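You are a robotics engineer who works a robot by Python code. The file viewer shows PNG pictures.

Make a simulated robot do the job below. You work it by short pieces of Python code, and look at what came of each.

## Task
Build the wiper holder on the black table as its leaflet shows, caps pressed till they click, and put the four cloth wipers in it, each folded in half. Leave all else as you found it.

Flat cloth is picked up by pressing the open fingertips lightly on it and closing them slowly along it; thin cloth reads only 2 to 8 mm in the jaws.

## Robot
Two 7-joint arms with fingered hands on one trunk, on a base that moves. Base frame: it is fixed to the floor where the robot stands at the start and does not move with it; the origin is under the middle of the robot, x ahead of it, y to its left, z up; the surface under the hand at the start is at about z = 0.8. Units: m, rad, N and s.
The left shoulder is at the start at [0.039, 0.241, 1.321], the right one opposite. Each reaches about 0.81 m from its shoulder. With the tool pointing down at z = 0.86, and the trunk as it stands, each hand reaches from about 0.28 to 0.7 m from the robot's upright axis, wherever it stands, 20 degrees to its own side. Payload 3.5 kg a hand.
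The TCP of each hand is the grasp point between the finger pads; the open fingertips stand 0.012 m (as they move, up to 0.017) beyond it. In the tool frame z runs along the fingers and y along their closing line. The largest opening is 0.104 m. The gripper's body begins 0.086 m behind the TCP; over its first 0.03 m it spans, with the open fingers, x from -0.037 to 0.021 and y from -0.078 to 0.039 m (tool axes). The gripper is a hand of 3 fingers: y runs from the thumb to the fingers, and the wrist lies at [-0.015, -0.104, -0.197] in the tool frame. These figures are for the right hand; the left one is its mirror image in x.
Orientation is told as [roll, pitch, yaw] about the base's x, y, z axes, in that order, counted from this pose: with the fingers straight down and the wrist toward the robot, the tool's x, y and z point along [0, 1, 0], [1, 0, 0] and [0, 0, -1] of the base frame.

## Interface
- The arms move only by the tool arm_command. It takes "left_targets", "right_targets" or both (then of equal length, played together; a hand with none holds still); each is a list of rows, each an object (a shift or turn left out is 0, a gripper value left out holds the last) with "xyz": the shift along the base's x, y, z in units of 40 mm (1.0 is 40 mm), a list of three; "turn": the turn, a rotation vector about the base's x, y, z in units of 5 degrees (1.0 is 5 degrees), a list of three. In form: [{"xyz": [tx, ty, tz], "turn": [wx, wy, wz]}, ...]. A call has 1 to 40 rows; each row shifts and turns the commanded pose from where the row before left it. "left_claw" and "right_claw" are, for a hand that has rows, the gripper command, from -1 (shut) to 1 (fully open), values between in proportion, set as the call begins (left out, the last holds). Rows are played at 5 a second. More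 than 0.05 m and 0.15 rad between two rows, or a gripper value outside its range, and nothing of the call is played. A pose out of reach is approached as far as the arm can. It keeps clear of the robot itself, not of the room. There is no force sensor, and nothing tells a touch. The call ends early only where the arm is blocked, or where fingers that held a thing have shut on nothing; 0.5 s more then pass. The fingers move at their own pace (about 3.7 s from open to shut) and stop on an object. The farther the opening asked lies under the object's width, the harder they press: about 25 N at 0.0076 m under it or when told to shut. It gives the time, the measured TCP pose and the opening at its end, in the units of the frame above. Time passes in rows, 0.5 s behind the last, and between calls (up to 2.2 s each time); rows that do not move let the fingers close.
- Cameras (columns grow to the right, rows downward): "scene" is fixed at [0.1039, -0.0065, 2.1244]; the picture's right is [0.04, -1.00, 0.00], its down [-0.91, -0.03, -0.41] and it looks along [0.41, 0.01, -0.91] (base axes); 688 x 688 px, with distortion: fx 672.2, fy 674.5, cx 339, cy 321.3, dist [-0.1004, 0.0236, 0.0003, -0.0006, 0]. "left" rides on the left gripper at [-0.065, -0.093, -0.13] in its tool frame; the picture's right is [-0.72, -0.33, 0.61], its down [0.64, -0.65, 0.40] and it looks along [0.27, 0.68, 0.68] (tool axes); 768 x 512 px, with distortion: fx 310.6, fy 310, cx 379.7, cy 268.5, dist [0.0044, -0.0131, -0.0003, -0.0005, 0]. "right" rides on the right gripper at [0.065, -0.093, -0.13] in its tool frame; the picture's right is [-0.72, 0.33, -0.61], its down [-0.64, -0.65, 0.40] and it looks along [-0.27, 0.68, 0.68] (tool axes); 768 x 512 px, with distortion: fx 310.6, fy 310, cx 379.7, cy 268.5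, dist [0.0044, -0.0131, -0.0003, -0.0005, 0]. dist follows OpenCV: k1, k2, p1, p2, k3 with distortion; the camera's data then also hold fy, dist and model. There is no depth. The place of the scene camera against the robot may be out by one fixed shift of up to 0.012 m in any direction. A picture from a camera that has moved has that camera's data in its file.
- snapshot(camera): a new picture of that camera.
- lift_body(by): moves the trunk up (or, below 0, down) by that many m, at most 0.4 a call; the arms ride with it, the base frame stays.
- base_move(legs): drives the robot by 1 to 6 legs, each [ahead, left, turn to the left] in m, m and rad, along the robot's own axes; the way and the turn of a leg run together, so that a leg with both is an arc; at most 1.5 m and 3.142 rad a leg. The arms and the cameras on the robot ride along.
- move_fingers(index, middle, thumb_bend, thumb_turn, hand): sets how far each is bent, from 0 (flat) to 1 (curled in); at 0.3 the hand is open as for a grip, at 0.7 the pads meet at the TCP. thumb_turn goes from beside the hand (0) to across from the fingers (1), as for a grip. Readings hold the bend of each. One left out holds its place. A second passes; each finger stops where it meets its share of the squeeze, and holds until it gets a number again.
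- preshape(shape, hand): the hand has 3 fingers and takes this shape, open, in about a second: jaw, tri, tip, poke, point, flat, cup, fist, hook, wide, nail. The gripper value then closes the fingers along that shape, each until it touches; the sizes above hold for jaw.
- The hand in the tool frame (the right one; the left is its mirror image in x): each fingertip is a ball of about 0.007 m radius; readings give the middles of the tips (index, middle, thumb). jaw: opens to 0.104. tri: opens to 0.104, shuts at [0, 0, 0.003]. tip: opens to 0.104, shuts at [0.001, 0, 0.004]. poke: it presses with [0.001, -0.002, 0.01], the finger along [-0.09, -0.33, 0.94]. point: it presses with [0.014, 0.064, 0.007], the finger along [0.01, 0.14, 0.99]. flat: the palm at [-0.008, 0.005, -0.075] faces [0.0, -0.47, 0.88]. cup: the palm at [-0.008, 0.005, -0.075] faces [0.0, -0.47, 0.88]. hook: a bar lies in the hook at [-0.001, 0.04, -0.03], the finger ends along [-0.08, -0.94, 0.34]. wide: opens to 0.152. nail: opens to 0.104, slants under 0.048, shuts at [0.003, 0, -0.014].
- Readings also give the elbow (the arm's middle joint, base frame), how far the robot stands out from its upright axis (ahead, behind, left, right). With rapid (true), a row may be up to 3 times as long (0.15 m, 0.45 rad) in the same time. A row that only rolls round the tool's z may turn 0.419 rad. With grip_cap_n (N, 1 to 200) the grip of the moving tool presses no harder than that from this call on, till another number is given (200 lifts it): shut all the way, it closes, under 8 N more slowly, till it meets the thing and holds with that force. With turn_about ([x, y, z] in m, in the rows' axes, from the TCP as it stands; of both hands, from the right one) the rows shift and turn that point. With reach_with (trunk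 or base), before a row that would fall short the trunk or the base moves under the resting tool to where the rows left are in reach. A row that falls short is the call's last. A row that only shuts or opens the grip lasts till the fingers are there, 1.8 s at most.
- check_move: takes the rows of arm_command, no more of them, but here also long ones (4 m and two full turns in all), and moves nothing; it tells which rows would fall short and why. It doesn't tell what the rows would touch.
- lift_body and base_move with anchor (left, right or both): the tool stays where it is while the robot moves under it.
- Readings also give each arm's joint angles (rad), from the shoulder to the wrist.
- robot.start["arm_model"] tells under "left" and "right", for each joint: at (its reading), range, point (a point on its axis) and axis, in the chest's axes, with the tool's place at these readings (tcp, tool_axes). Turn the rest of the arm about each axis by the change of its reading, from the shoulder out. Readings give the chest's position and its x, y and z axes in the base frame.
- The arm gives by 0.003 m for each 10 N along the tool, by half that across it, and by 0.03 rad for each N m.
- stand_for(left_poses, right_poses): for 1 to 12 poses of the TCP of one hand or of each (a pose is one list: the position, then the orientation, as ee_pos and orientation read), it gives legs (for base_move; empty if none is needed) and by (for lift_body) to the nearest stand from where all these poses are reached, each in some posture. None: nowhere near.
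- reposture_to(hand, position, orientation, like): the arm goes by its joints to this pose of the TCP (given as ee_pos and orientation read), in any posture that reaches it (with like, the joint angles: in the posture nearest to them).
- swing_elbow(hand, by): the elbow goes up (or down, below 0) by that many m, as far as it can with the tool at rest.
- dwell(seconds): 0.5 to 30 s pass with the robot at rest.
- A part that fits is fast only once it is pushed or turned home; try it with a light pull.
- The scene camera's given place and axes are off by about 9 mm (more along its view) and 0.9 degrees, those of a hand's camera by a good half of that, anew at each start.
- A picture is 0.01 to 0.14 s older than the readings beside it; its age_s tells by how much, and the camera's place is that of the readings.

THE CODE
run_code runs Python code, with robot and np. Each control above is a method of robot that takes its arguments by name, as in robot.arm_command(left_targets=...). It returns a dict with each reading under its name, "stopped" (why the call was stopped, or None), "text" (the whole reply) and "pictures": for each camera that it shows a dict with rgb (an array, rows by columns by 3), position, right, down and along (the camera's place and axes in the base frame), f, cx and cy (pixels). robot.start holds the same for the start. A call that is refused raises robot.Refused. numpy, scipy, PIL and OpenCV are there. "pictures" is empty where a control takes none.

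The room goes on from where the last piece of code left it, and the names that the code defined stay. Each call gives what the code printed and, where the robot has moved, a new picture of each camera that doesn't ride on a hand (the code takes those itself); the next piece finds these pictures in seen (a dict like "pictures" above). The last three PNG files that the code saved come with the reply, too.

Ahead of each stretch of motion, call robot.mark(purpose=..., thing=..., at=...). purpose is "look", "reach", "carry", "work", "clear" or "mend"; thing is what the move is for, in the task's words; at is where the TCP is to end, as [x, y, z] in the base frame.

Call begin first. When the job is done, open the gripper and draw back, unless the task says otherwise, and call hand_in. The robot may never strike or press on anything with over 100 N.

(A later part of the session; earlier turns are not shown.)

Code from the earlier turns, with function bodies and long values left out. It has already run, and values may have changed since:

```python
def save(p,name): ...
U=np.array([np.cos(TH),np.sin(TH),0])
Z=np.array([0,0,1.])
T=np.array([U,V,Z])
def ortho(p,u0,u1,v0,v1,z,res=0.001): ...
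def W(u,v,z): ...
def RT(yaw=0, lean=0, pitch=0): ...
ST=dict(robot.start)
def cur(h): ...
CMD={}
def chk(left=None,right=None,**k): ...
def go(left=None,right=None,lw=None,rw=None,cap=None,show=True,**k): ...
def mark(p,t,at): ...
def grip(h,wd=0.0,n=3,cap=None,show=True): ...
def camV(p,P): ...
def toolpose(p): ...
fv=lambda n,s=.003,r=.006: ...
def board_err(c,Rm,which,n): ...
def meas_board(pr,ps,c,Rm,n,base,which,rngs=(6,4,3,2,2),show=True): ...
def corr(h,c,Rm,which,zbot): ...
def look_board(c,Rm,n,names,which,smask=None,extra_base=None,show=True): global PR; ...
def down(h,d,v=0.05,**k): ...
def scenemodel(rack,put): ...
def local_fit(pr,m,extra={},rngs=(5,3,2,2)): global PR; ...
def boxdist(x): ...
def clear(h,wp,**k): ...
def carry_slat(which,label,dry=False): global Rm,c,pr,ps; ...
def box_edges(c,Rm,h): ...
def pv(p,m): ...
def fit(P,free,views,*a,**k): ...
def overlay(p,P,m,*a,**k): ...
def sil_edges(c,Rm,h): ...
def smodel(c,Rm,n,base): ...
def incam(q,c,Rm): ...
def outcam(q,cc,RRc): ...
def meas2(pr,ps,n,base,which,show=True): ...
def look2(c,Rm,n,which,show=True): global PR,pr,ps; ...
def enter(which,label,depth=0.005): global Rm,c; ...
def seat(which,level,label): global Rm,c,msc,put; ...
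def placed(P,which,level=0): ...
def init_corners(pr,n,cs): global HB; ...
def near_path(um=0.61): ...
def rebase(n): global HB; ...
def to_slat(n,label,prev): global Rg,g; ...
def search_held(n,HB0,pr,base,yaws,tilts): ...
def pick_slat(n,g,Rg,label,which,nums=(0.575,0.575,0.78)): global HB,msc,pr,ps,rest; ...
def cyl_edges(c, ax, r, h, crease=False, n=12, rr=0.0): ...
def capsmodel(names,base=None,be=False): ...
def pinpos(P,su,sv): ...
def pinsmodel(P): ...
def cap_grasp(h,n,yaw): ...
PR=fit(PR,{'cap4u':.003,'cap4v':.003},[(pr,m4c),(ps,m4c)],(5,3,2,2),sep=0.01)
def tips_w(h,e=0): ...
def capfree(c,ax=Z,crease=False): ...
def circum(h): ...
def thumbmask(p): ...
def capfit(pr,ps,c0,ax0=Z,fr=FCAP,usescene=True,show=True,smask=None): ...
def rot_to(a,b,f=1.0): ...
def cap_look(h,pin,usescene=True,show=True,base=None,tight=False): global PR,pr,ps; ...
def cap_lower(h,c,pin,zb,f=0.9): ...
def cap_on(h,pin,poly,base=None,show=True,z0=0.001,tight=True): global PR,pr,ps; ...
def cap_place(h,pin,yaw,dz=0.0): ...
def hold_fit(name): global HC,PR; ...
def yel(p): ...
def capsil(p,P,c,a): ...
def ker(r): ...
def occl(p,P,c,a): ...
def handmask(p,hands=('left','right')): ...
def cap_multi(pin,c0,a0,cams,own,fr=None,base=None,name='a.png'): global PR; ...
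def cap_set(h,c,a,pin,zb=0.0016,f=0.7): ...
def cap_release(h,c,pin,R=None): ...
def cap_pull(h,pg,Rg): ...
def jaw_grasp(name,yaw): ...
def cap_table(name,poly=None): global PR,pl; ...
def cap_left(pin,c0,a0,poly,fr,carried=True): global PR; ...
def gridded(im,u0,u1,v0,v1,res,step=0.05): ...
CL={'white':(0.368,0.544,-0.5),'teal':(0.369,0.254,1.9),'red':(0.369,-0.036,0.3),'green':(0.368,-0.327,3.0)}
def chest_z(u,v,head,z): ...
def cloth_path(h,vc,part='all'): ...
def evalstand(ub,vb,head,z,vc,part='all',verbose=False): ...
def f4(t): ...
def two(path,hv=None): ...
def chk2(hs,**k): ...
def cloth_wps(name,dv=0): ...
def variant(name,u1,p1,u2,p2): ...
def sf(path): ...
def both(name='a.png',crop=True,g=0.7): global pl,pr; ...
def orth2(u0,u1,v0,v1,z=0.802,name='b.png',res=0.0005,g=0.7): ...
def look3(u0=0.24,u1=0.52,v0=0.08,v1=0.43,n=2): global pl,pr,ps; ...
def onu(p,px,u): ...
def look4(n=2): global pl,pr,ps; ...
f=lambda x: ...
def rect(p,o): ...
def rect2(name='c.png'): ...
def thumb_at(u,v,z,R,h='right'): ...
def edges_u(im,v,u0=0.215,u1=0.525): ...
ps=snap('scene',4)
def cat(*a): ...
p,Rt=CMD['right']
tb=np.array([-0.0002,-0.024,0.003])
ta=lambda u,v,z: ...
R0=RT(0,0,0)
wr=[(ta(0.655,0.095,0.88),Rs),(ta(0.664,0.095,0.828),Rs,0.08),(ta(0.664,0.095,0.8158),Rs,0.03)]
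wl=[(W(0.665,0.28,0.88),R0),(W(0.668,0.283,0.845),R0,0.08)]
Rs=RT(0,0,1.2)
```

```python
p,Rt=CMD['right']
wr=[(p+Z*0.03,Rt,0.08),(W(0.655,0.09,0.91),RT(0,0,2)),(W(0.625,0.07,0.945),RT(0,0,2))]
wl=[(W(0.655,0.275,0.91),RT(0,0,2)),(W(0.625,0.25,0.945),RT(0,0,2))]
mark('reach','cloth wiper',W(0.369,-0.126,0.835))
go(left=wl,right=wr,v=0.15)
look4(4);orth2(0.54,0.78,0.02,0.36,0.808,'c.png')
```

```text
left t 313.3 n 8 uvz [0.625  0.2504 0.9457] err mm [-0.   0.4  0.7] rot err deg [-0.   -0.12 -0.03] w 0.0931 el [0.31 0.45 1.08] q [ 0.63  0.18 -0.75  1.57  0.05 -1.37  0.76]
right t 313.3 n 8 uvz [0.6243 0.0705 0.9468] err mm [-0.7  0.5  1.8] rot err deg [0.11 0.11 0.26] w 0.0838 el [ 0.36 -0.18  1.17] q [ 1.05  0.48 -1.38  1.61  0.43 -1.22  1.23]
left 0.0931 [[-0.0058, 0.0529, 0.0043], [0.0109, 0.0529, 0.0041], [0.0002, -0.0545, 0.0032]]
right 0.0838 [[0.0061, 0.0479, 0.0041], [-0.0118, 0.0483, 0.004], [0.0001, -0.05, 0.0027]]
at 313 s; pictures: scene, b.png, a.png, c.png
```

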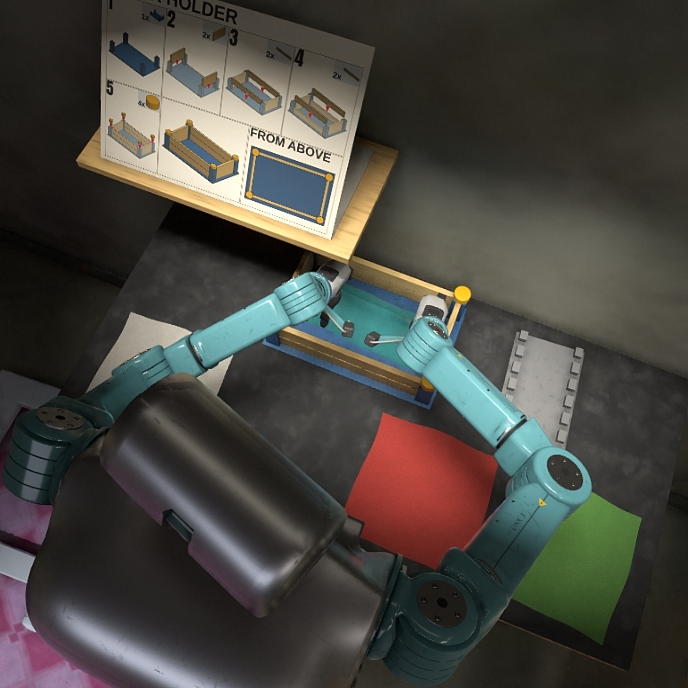

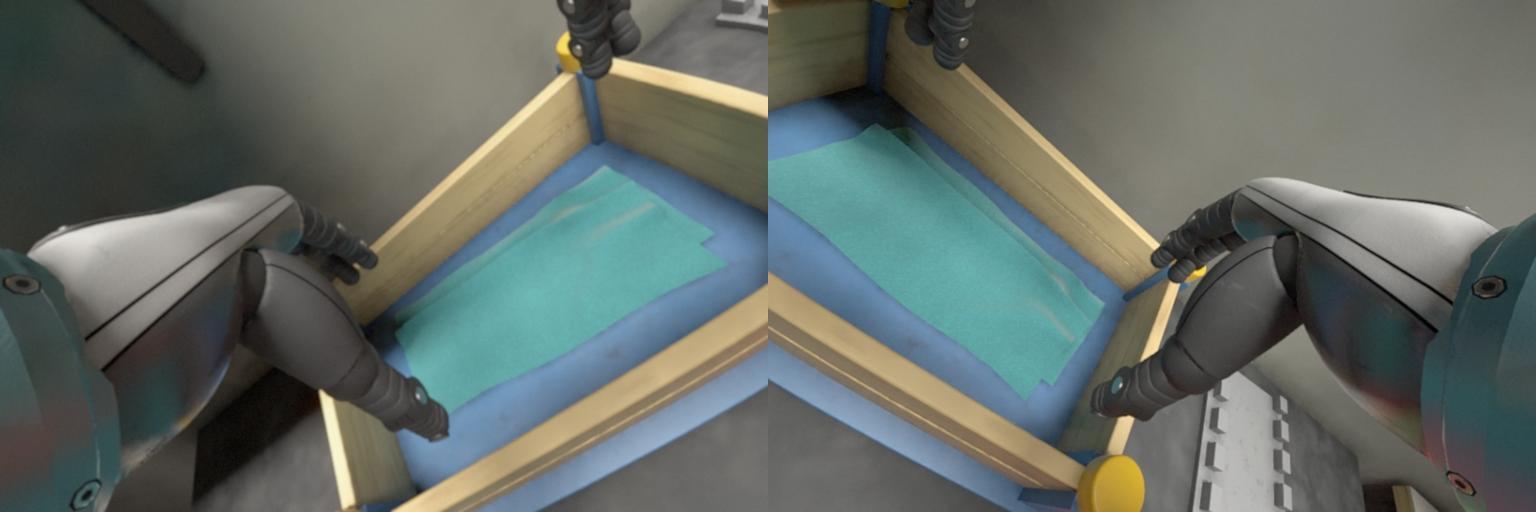

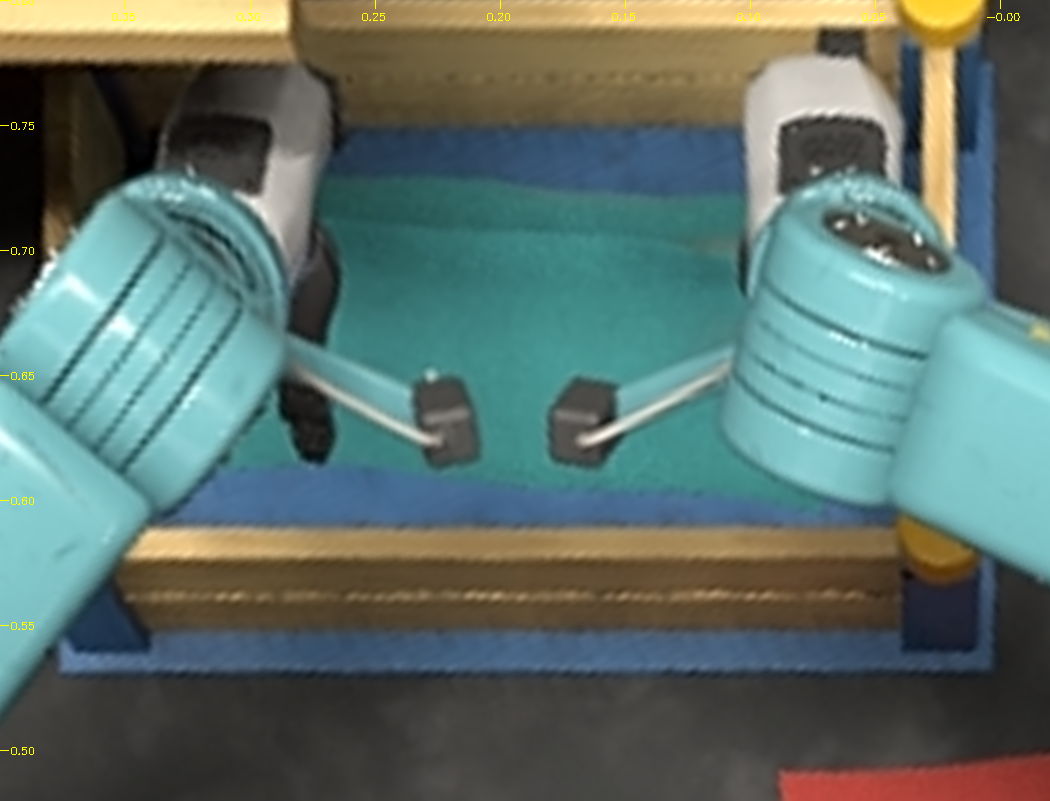

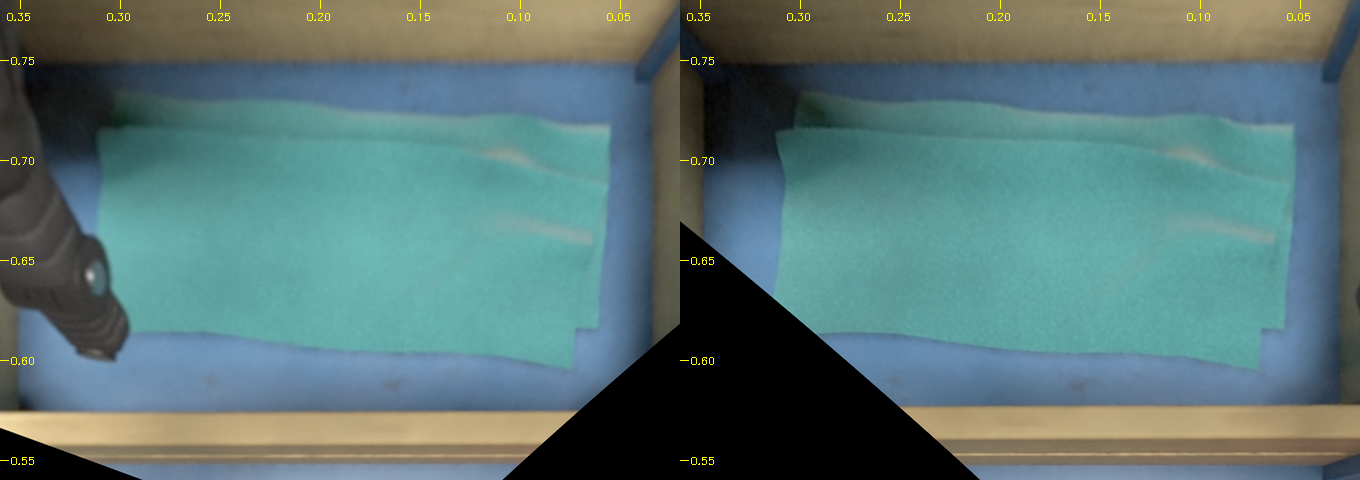

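```python
CL['red']=(0.369,-0.036,0.4);CL['white']=(0.3684,0.544,-0.6);CL['green']=(0.3695,-0.328,3.4)
uc,vc,rot=CL['red']
hs=two([(0.53,0.09,0.945,1,0),(0.45,0.02,0.925,0,0),(uc+0.005,vc,0.85,-0.2,rot),(uc,vc,0.82,-0.2,rot,0.08),(uc,vc,0.8100,-0.2,rot,0.03)])
chk2(hs,v=0.2)
mark('reach','cloth wiper',hs['right'][-1][0])
go(**hs,v=0.2,lw=0.078,rw=0.078)
def rep():
    for h in('left','right'):
        Rm=T@cur(h)[1];print(h,'pitch %.2f lean %.2f'%(np.degrees(np.arcsin(Rm[2,1])),np.degrees(np.arcsin(Rm[2,0]))),'w',ST[h+'_gripper_width'],ST[h+'_fingertips'],'tipz',np.round(tips_w(h)[:,2],4),'tipu',np.round(tips_w(h)@U,4))
rep()
look3(0.22,0.52,vc-0.175,vc+0.175)
```

```text
15 rows; ['every row is in reach']
left t 316.7 n 15 uvz [0.3692 0.0545 0.8114] err mm [-0.4  0.5  1.4] rot err deg [-0.17 -0.37 -0.03] w 0.0762 el [0.25 0.35 1.05] q [ 0.47 -0.13 -1.57  1.37 -0.23 -1.5   1.59]
right t 316.7 n 15 uvz [ 0.3681 -0.1259  0.8125] err mm [-0.2  0.1  2.5] rot err deg [-0.12 -0.2   0.26] w 0.0792 el [ 0.18 -0.33  1.19] q [ 0.46  1.18 -1.56  2.06 -0.29 -0.89  1.75]
left pitch 0.17 lean -0.17 w 0.0762 [[-0.0062, 0.0457, 0.005], [0.0107, 0.0461, 0.0043], [0.0003, -0.047, 0.0033]] tipz [0.8066 0.8072 0.808 ] tipu [0.4149 0.4154 0.3223]
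right pitch 0.00 lean -0.11 w 0.0792 [[0.0057, 0.0458, 0.0038], [-0.0114, 0.0455, 0.0039], [0.0006, -0.0463, 0.003]] tipz [0.8087 0.8086 0.8095] tipu [0.4139 0.4136 0.3218]
at 317 s; pictures: scene, b.png, a.png
```

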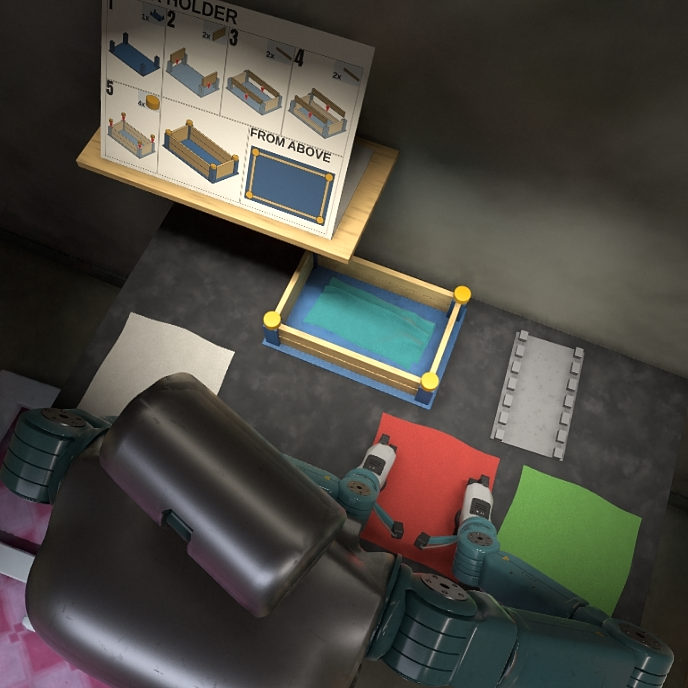

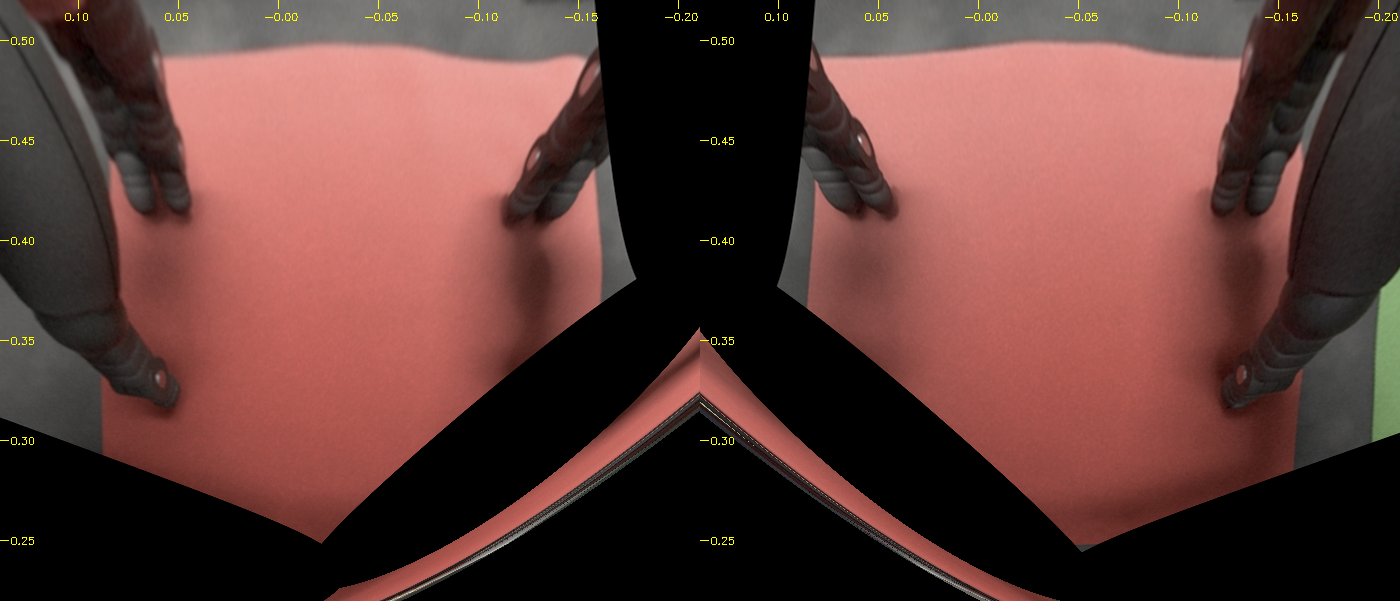

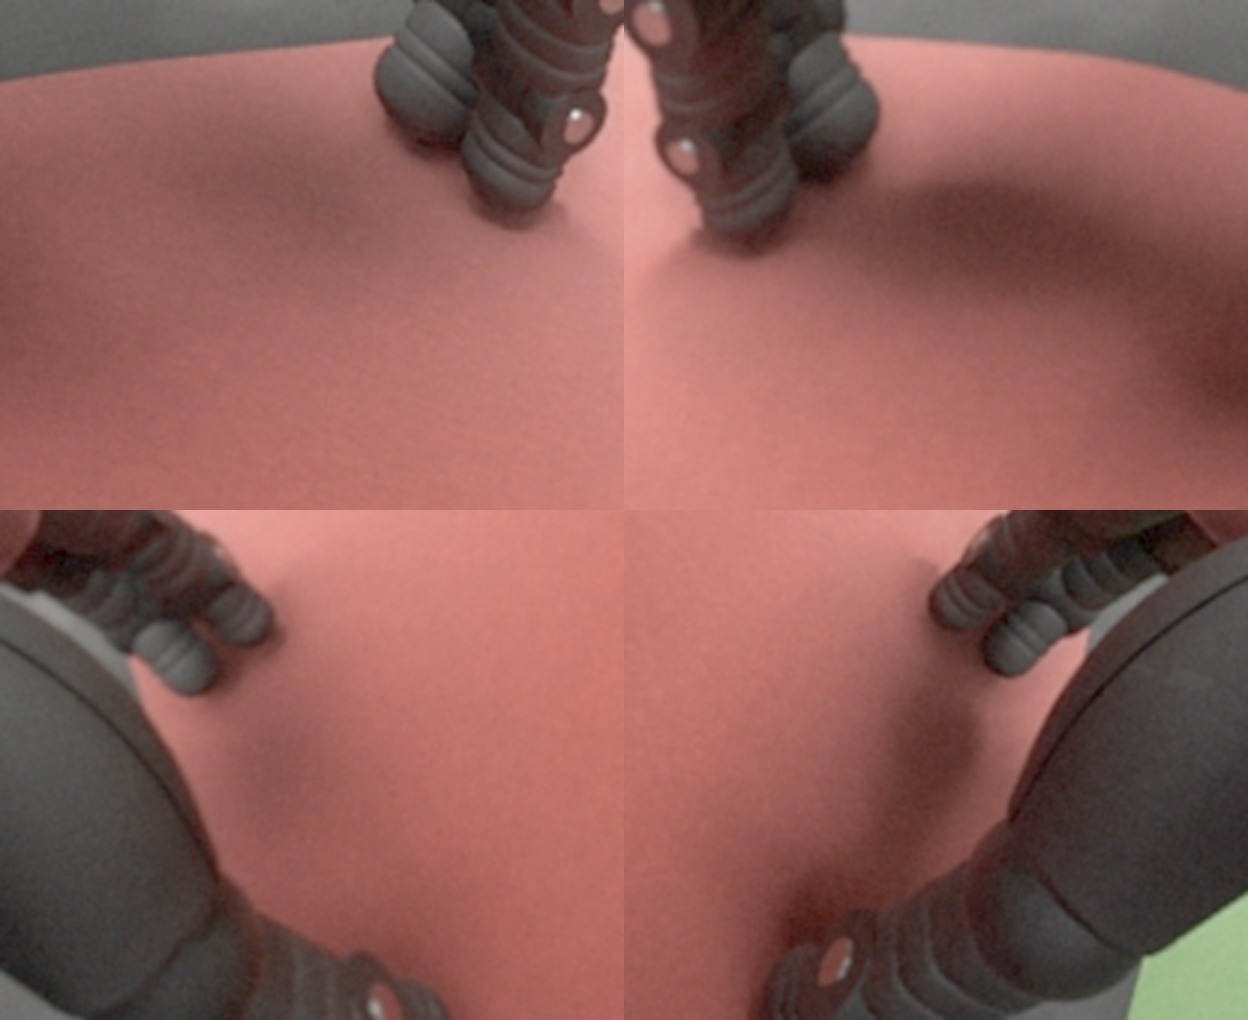

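```python
pL,RL=CMD['left']
go(left=[(pL-Z*0.0012,RL,0.02)],sm=1)
mark('work','cloth wiper',CMD['right'][0])
grip(('left','right'),0.058,n=1,cap=7)
rep()
look3(0.22,0.52,vc-0.175,vc+0.175,1)
save(gridded(ortho(camV(ps,PR),0.22,0.52,vc-0.175,vc+0.175,0.802,0.0004),0.22,0.52,vc-0.175,vc+0.175,0.0004),'c.png')
```

```text
left t 317.1 n 1 uvz [0.3692 0.0545 0.811 ] err mm [-0.4  0.5  2.2] rot err deg [-0.18 -0.49 -0.03] w 0.0762 el [0.25 0.35 1.05] q [ 0.47 -0.13 -1.57  1.37 -0.24 -1.5   1.59]
left t 319.6 w 0.0488 tips [[-0.0061, 0.0287, 0.0033], [0.0111, 0.0351, 0.0038], [0.0004, -0.0308, 0.0032]] uvz [0.3682 0.054  0.8116] stopped in row 1 (right hand): the held thing left the tool; the commanded pose is now the measured one
right t 319.6 w 0.0601 tips [[0.0057, 0.0362, 0.004], [-0.0111, 0.0388, 0.0043], [-0.0003, -0.038, 0.0034]] uvz [ 0.3672 -0.1258  0.8124] stopped in row 1 (right hand): the held thing left the tool; the commanded pose is now the measured one
left pitch 0.00 lean -0.17 w 0.0488 [[-0.0061, 0.0287, 0.0033], [0.0111, 0.0351, 0.0038], [0.0004, -0.0308, 0.0032]] tipz [0.8083 0.8078 0.8084] tipu [0.3969 0.4034 0.3374]
right pitch -0.17 lean -0.00 w 0.0601 [[0.0057, 0.0362, 0.004], [-0.0111, 0.0388, 0.0043], [-0.0003, -0.038, 0.0034]] tipz [0.8083 0.808  0.8091] tipu [0.4035 0.406  0.3292]
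at 320 s; pictures: scene, b.png, a.png, c.png
```

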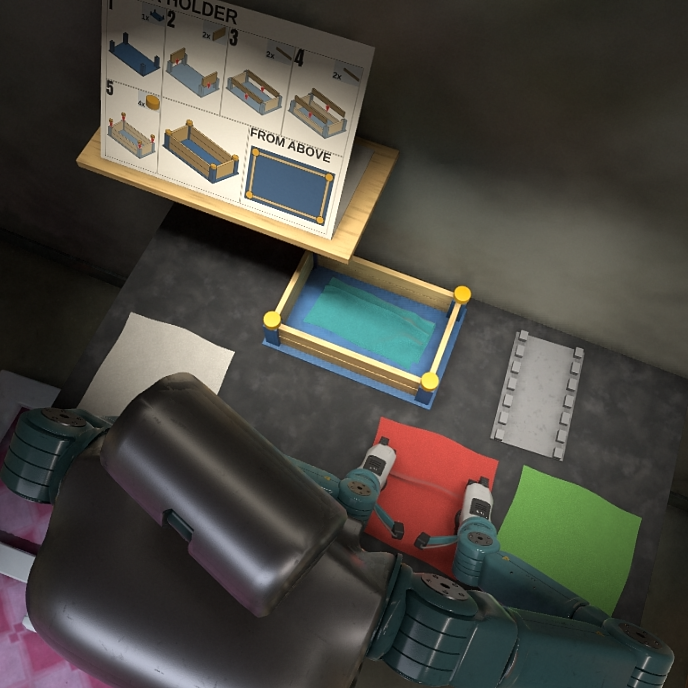

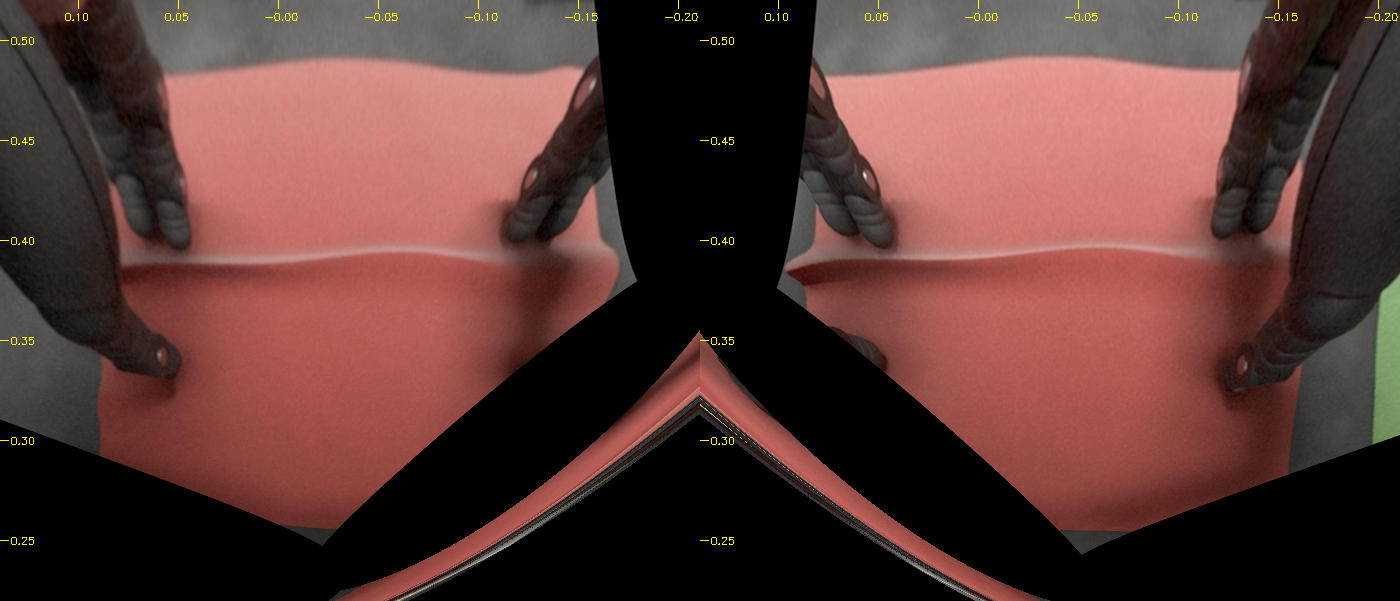

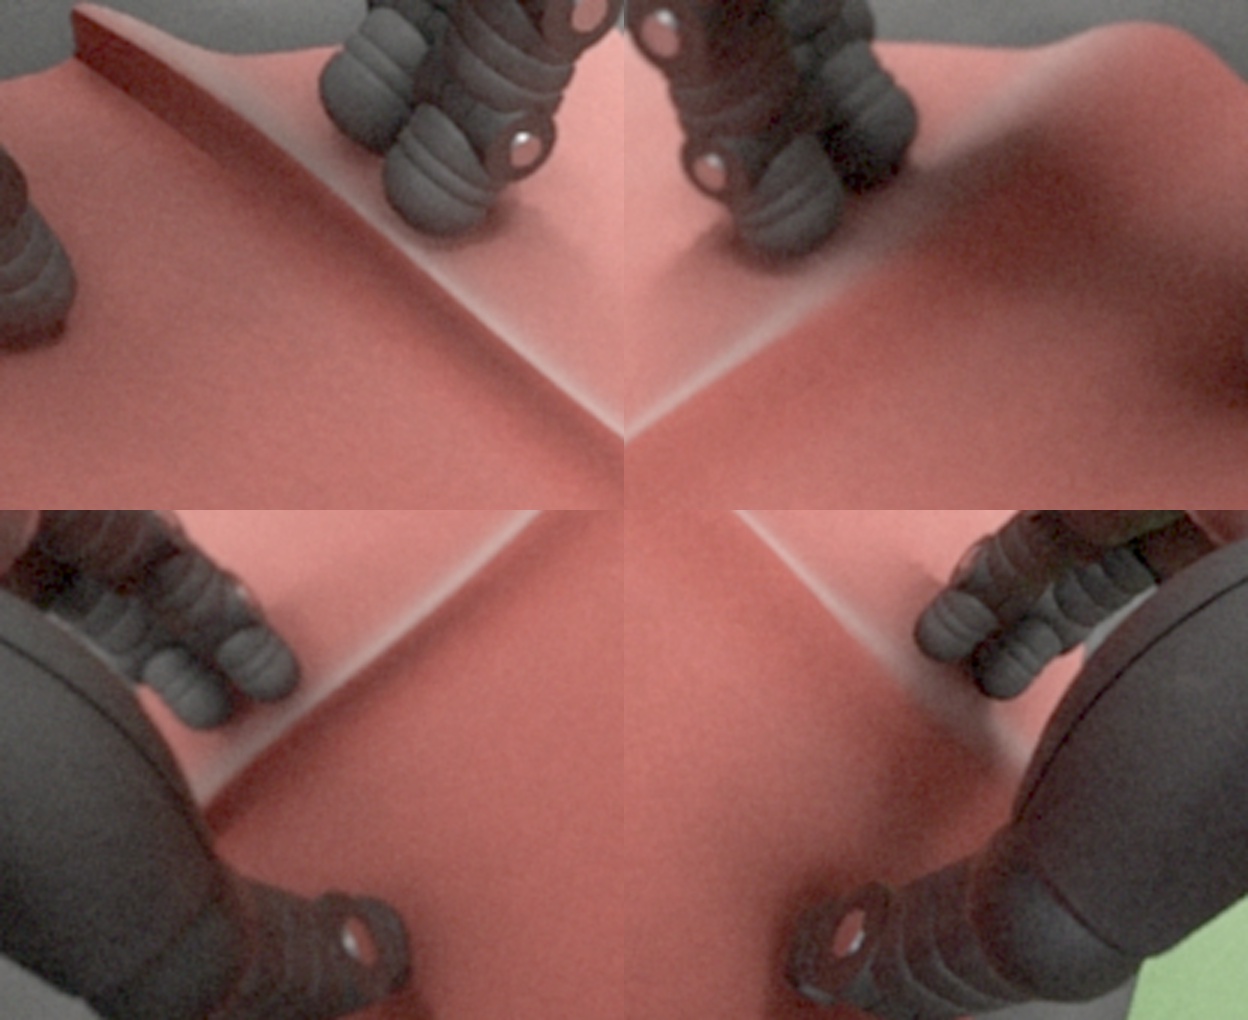

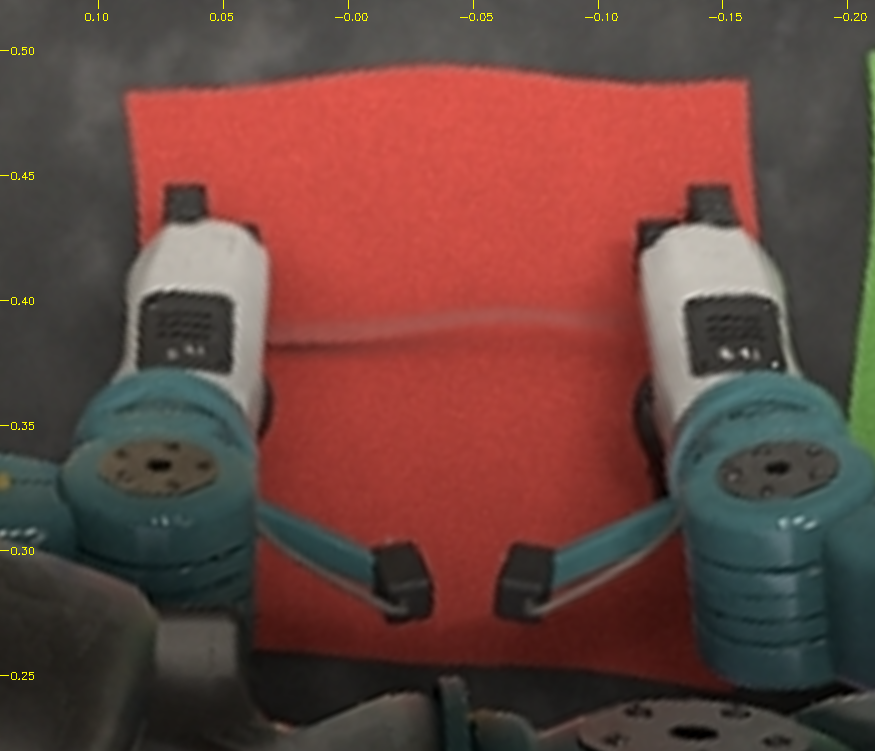

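```python
CMD.clear()
R0=RT(-0.4,0,-0.2)
wl=[(W(0.366,0.054,0.833),R0,0.05),(W(0.3575,0.054,0.833),R0,0.02),(W(0.3575,0.054,0.8092),R0,0.035)]
wr=[(W(0.365,-0.126,0.833),R0,0.05),(W(0.3535,-0.126,0.833),R0,0.025),(W(0.3535,-0.126,0.8100),R0,0.035)]
chk(left=wl,right=wr,sm=1)
mark('mend','cloth wiper',wr[-1][0])
go(left=wl,right=wr,sm=1,lw=0.048,rw=0.048)
rep()
def look5(vc,n=1):
    look3(0.22,0.52,vc-0.175,vc+0.175,n)
    save(gridded(ortho(camV(ps,PR),0.22,0.52,vc-0.175,vc+0.175,0.802,0.0005),0.22,0.52,vc-0.175,vc+0.175,0.0005),'c.png')
look5(vc)
```

```text
8 rows; ['every row is in reach', 'left fingertips at the last pose, as now bent (base frame): [[0.381, -0.084, 0.805], [0.392, -0.07, 0.806], [0.326, -0.058, 0.806]]']
left t 321.5 n 8 uvz [0.3583 0.0532 0.8114] err mm [ 0.8 -0.8  2.2] rot err deg [-0.29 -0.31 -0.03] w 0.0482 el [0.25 0.35 1.05] q [ 0.47 -0.14 -1.61  1.38 -0.22 -1.52  1.62]
right t 321.5 n 8 uvz [ 0.354  -0.1256  0.8121] err mm [0.5 0.4 2.1] rot err deg [-0.   -0.09  0.25] w 0.0479 el [ 0.17 -0.34  1.19] q [ 0.42  1.2  -1.55  2.08 -0.33 -0.9   1.77]
left pitch 0.11 lean -0.29 w 0.0482 [[-0.0055, 0.0319, 0.0043], [0.0111, 0.0303, 0.004], [0.0004, -0.0308, 0.0032]] tipz [0.8072 0.8074 0.8081] tipu [0.3902 0.3887 0.3276]
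right pitch -0.11 lean 0.00 w 0.0479 [[0.0066, 0.0308, 0.0041], [-0.0109, 0.0312, 0.0045], [0.0004, -0.0319, 0.0023]] tipz [0.8079 0.8075 0.8099] tipu [0.3848 0.3852 0.3221]
at 322 s; pictures: scene, b.png, a.png, c.png
```

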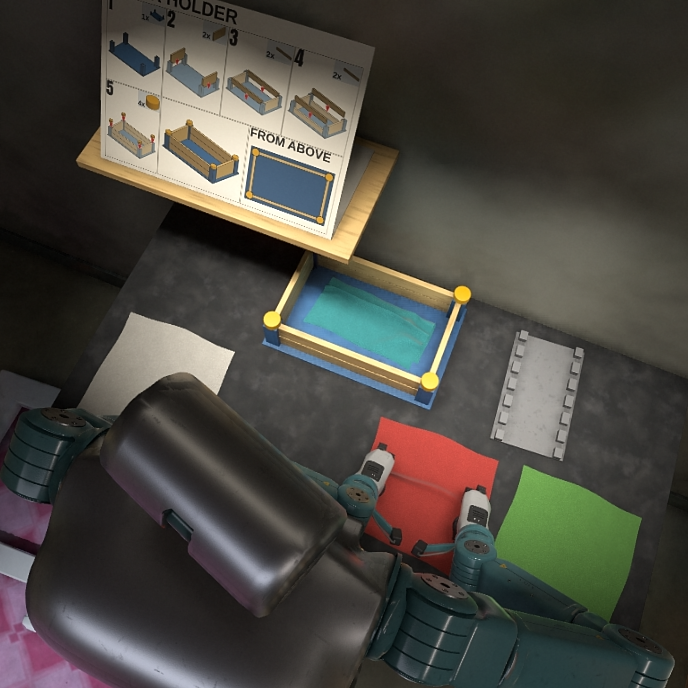

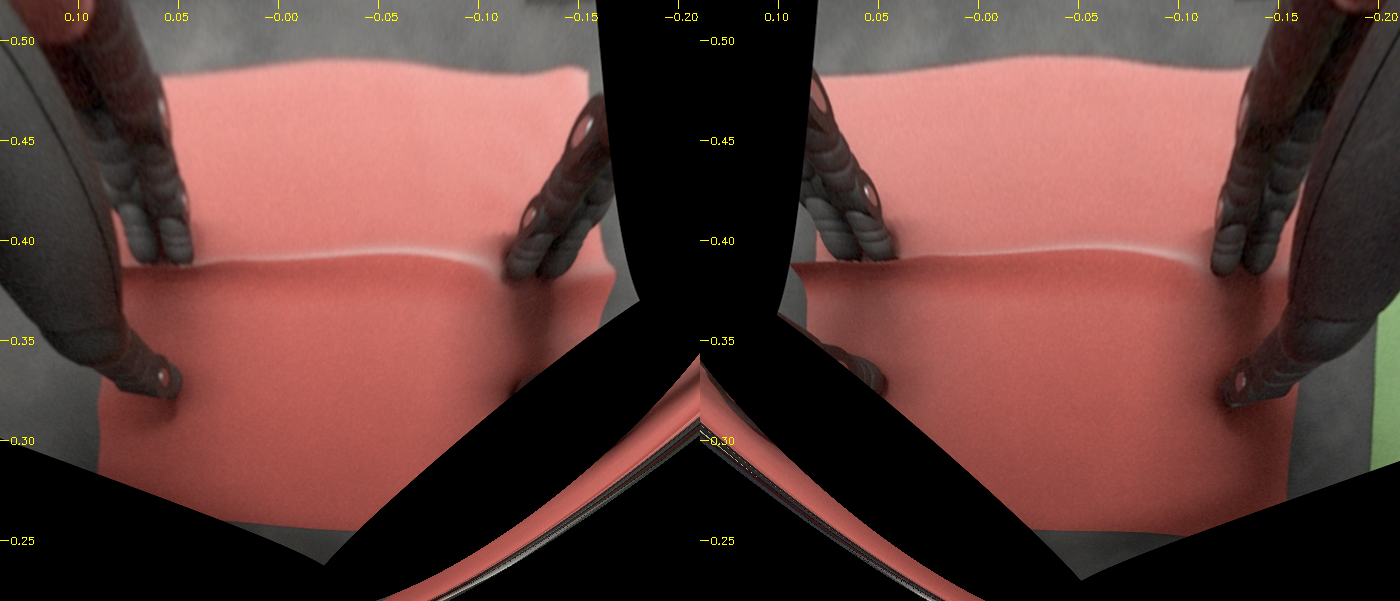

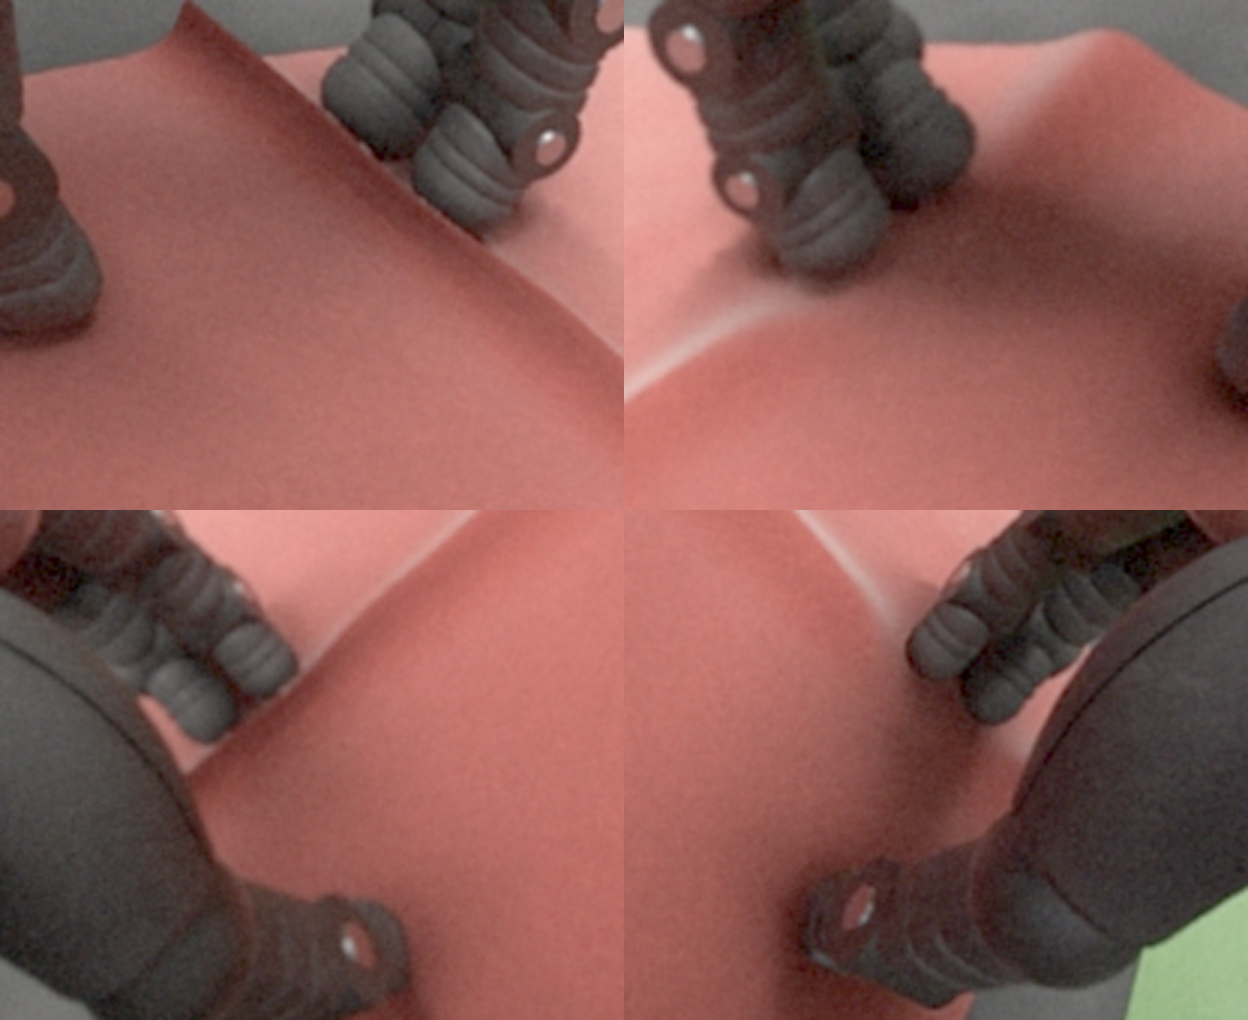

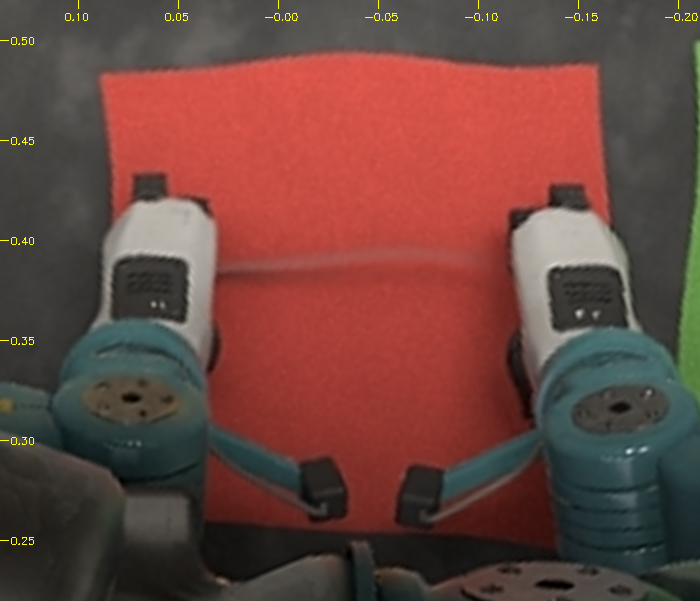

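```python
import inspect
look5(vc)
rep()
```

```text
left pitch 0.11 lean -0.29 w 0.0482 [[-0.0055, 0.0319, 0.0043], [0.0111, 0.0303, 0.004], [0.0004, -0.0308, 0.0032]] tipz [0.8072 0.8074 0.8081] tipu [0.3902 0.3887 0.3276]
right pitch -0.11 lean 0.00 w 0.0479 [[0.0066, 0.0308, 0.0041], [-0.0109, 0.0312, 0.0045], [0.0004, -0.0319, 0.0023]] tipz [0.8079 0.8075 0.8099] tipu [0.3848 0.3852 0.3221]
at 322 s; pictures: b.png, a.png, c.png
```

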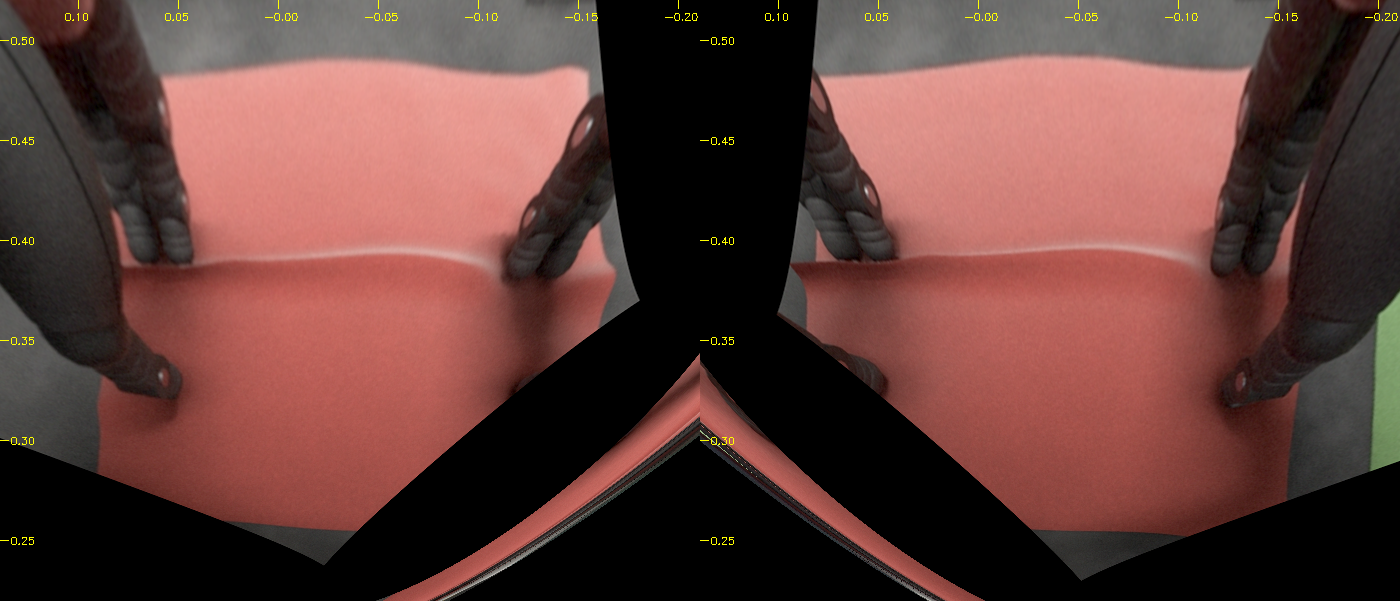

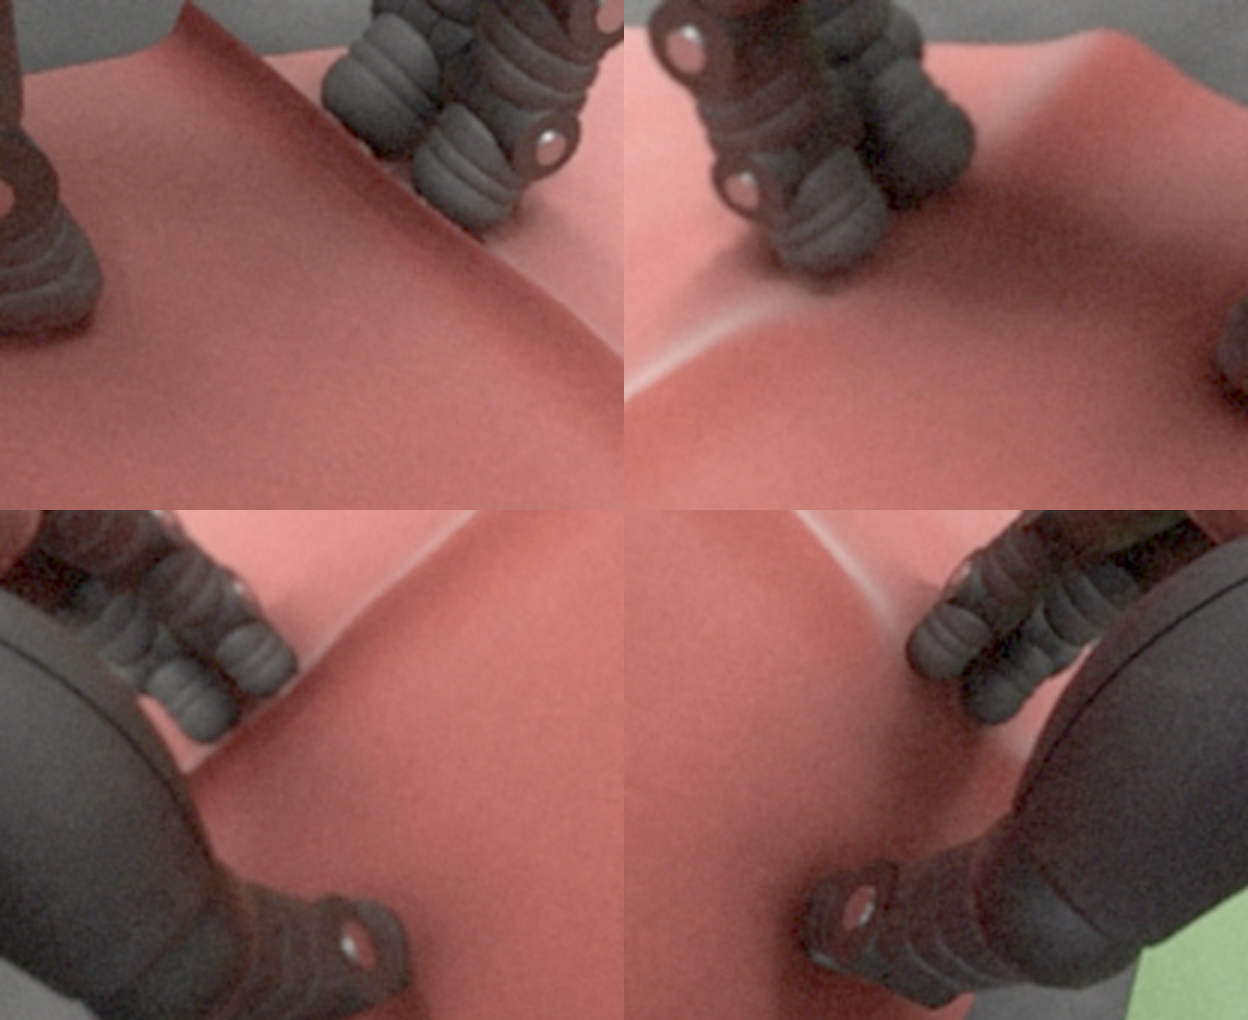

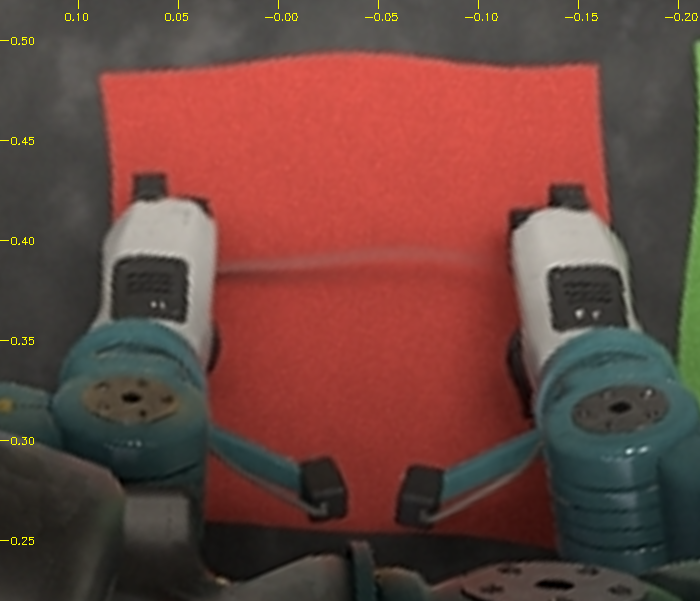

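```python
mark('reach','red cloth wiper',cur('right')[0])
r=grip(('left','right'),0.022,n=1,cap=7)
look5(vc);rep()
```

```text
left t 322.6 w 0.0284 tips [[-0.0065, 0.016, 0.0033], [0.0114, 0.0207, 0.0031], [-0.0002, -0.0181, 0.0014]] uvz [0.3572 0.0525 0.8107] None
right t 322.6 w 0.0277 tips [[0.0054, 0.0184, 0.003], [-0.0114, 0.0201, 0.0026], [0.0013, -0.0148, 0.001]] uvz [ 0.3553 -0.1256  0.8114] None
left pitch -0.11 lean -0.40 w 0.0284 [[-0.0065, 0.016, 0.0033], [0.0114, 0.0207, 0.0031], [-0.0002, -0.0181, 0.0014]] tipz [0.8074 0.8075 0.8093] tipu [0.3731 0.378  0.3391]
right pitch 0.00 lean 0.00 w 0.0277 [[0.0054, 0.0184, 0.003], [-0.0114, 0.0201, 0.0026], [0.0013, -0.0148, 0.001]] tipz [0.8084 0.8088 0.8104] tipu [0.3737 0.3754 0.3405]
at 323 s; pictures: scene, b.png, a.png, c.png
```

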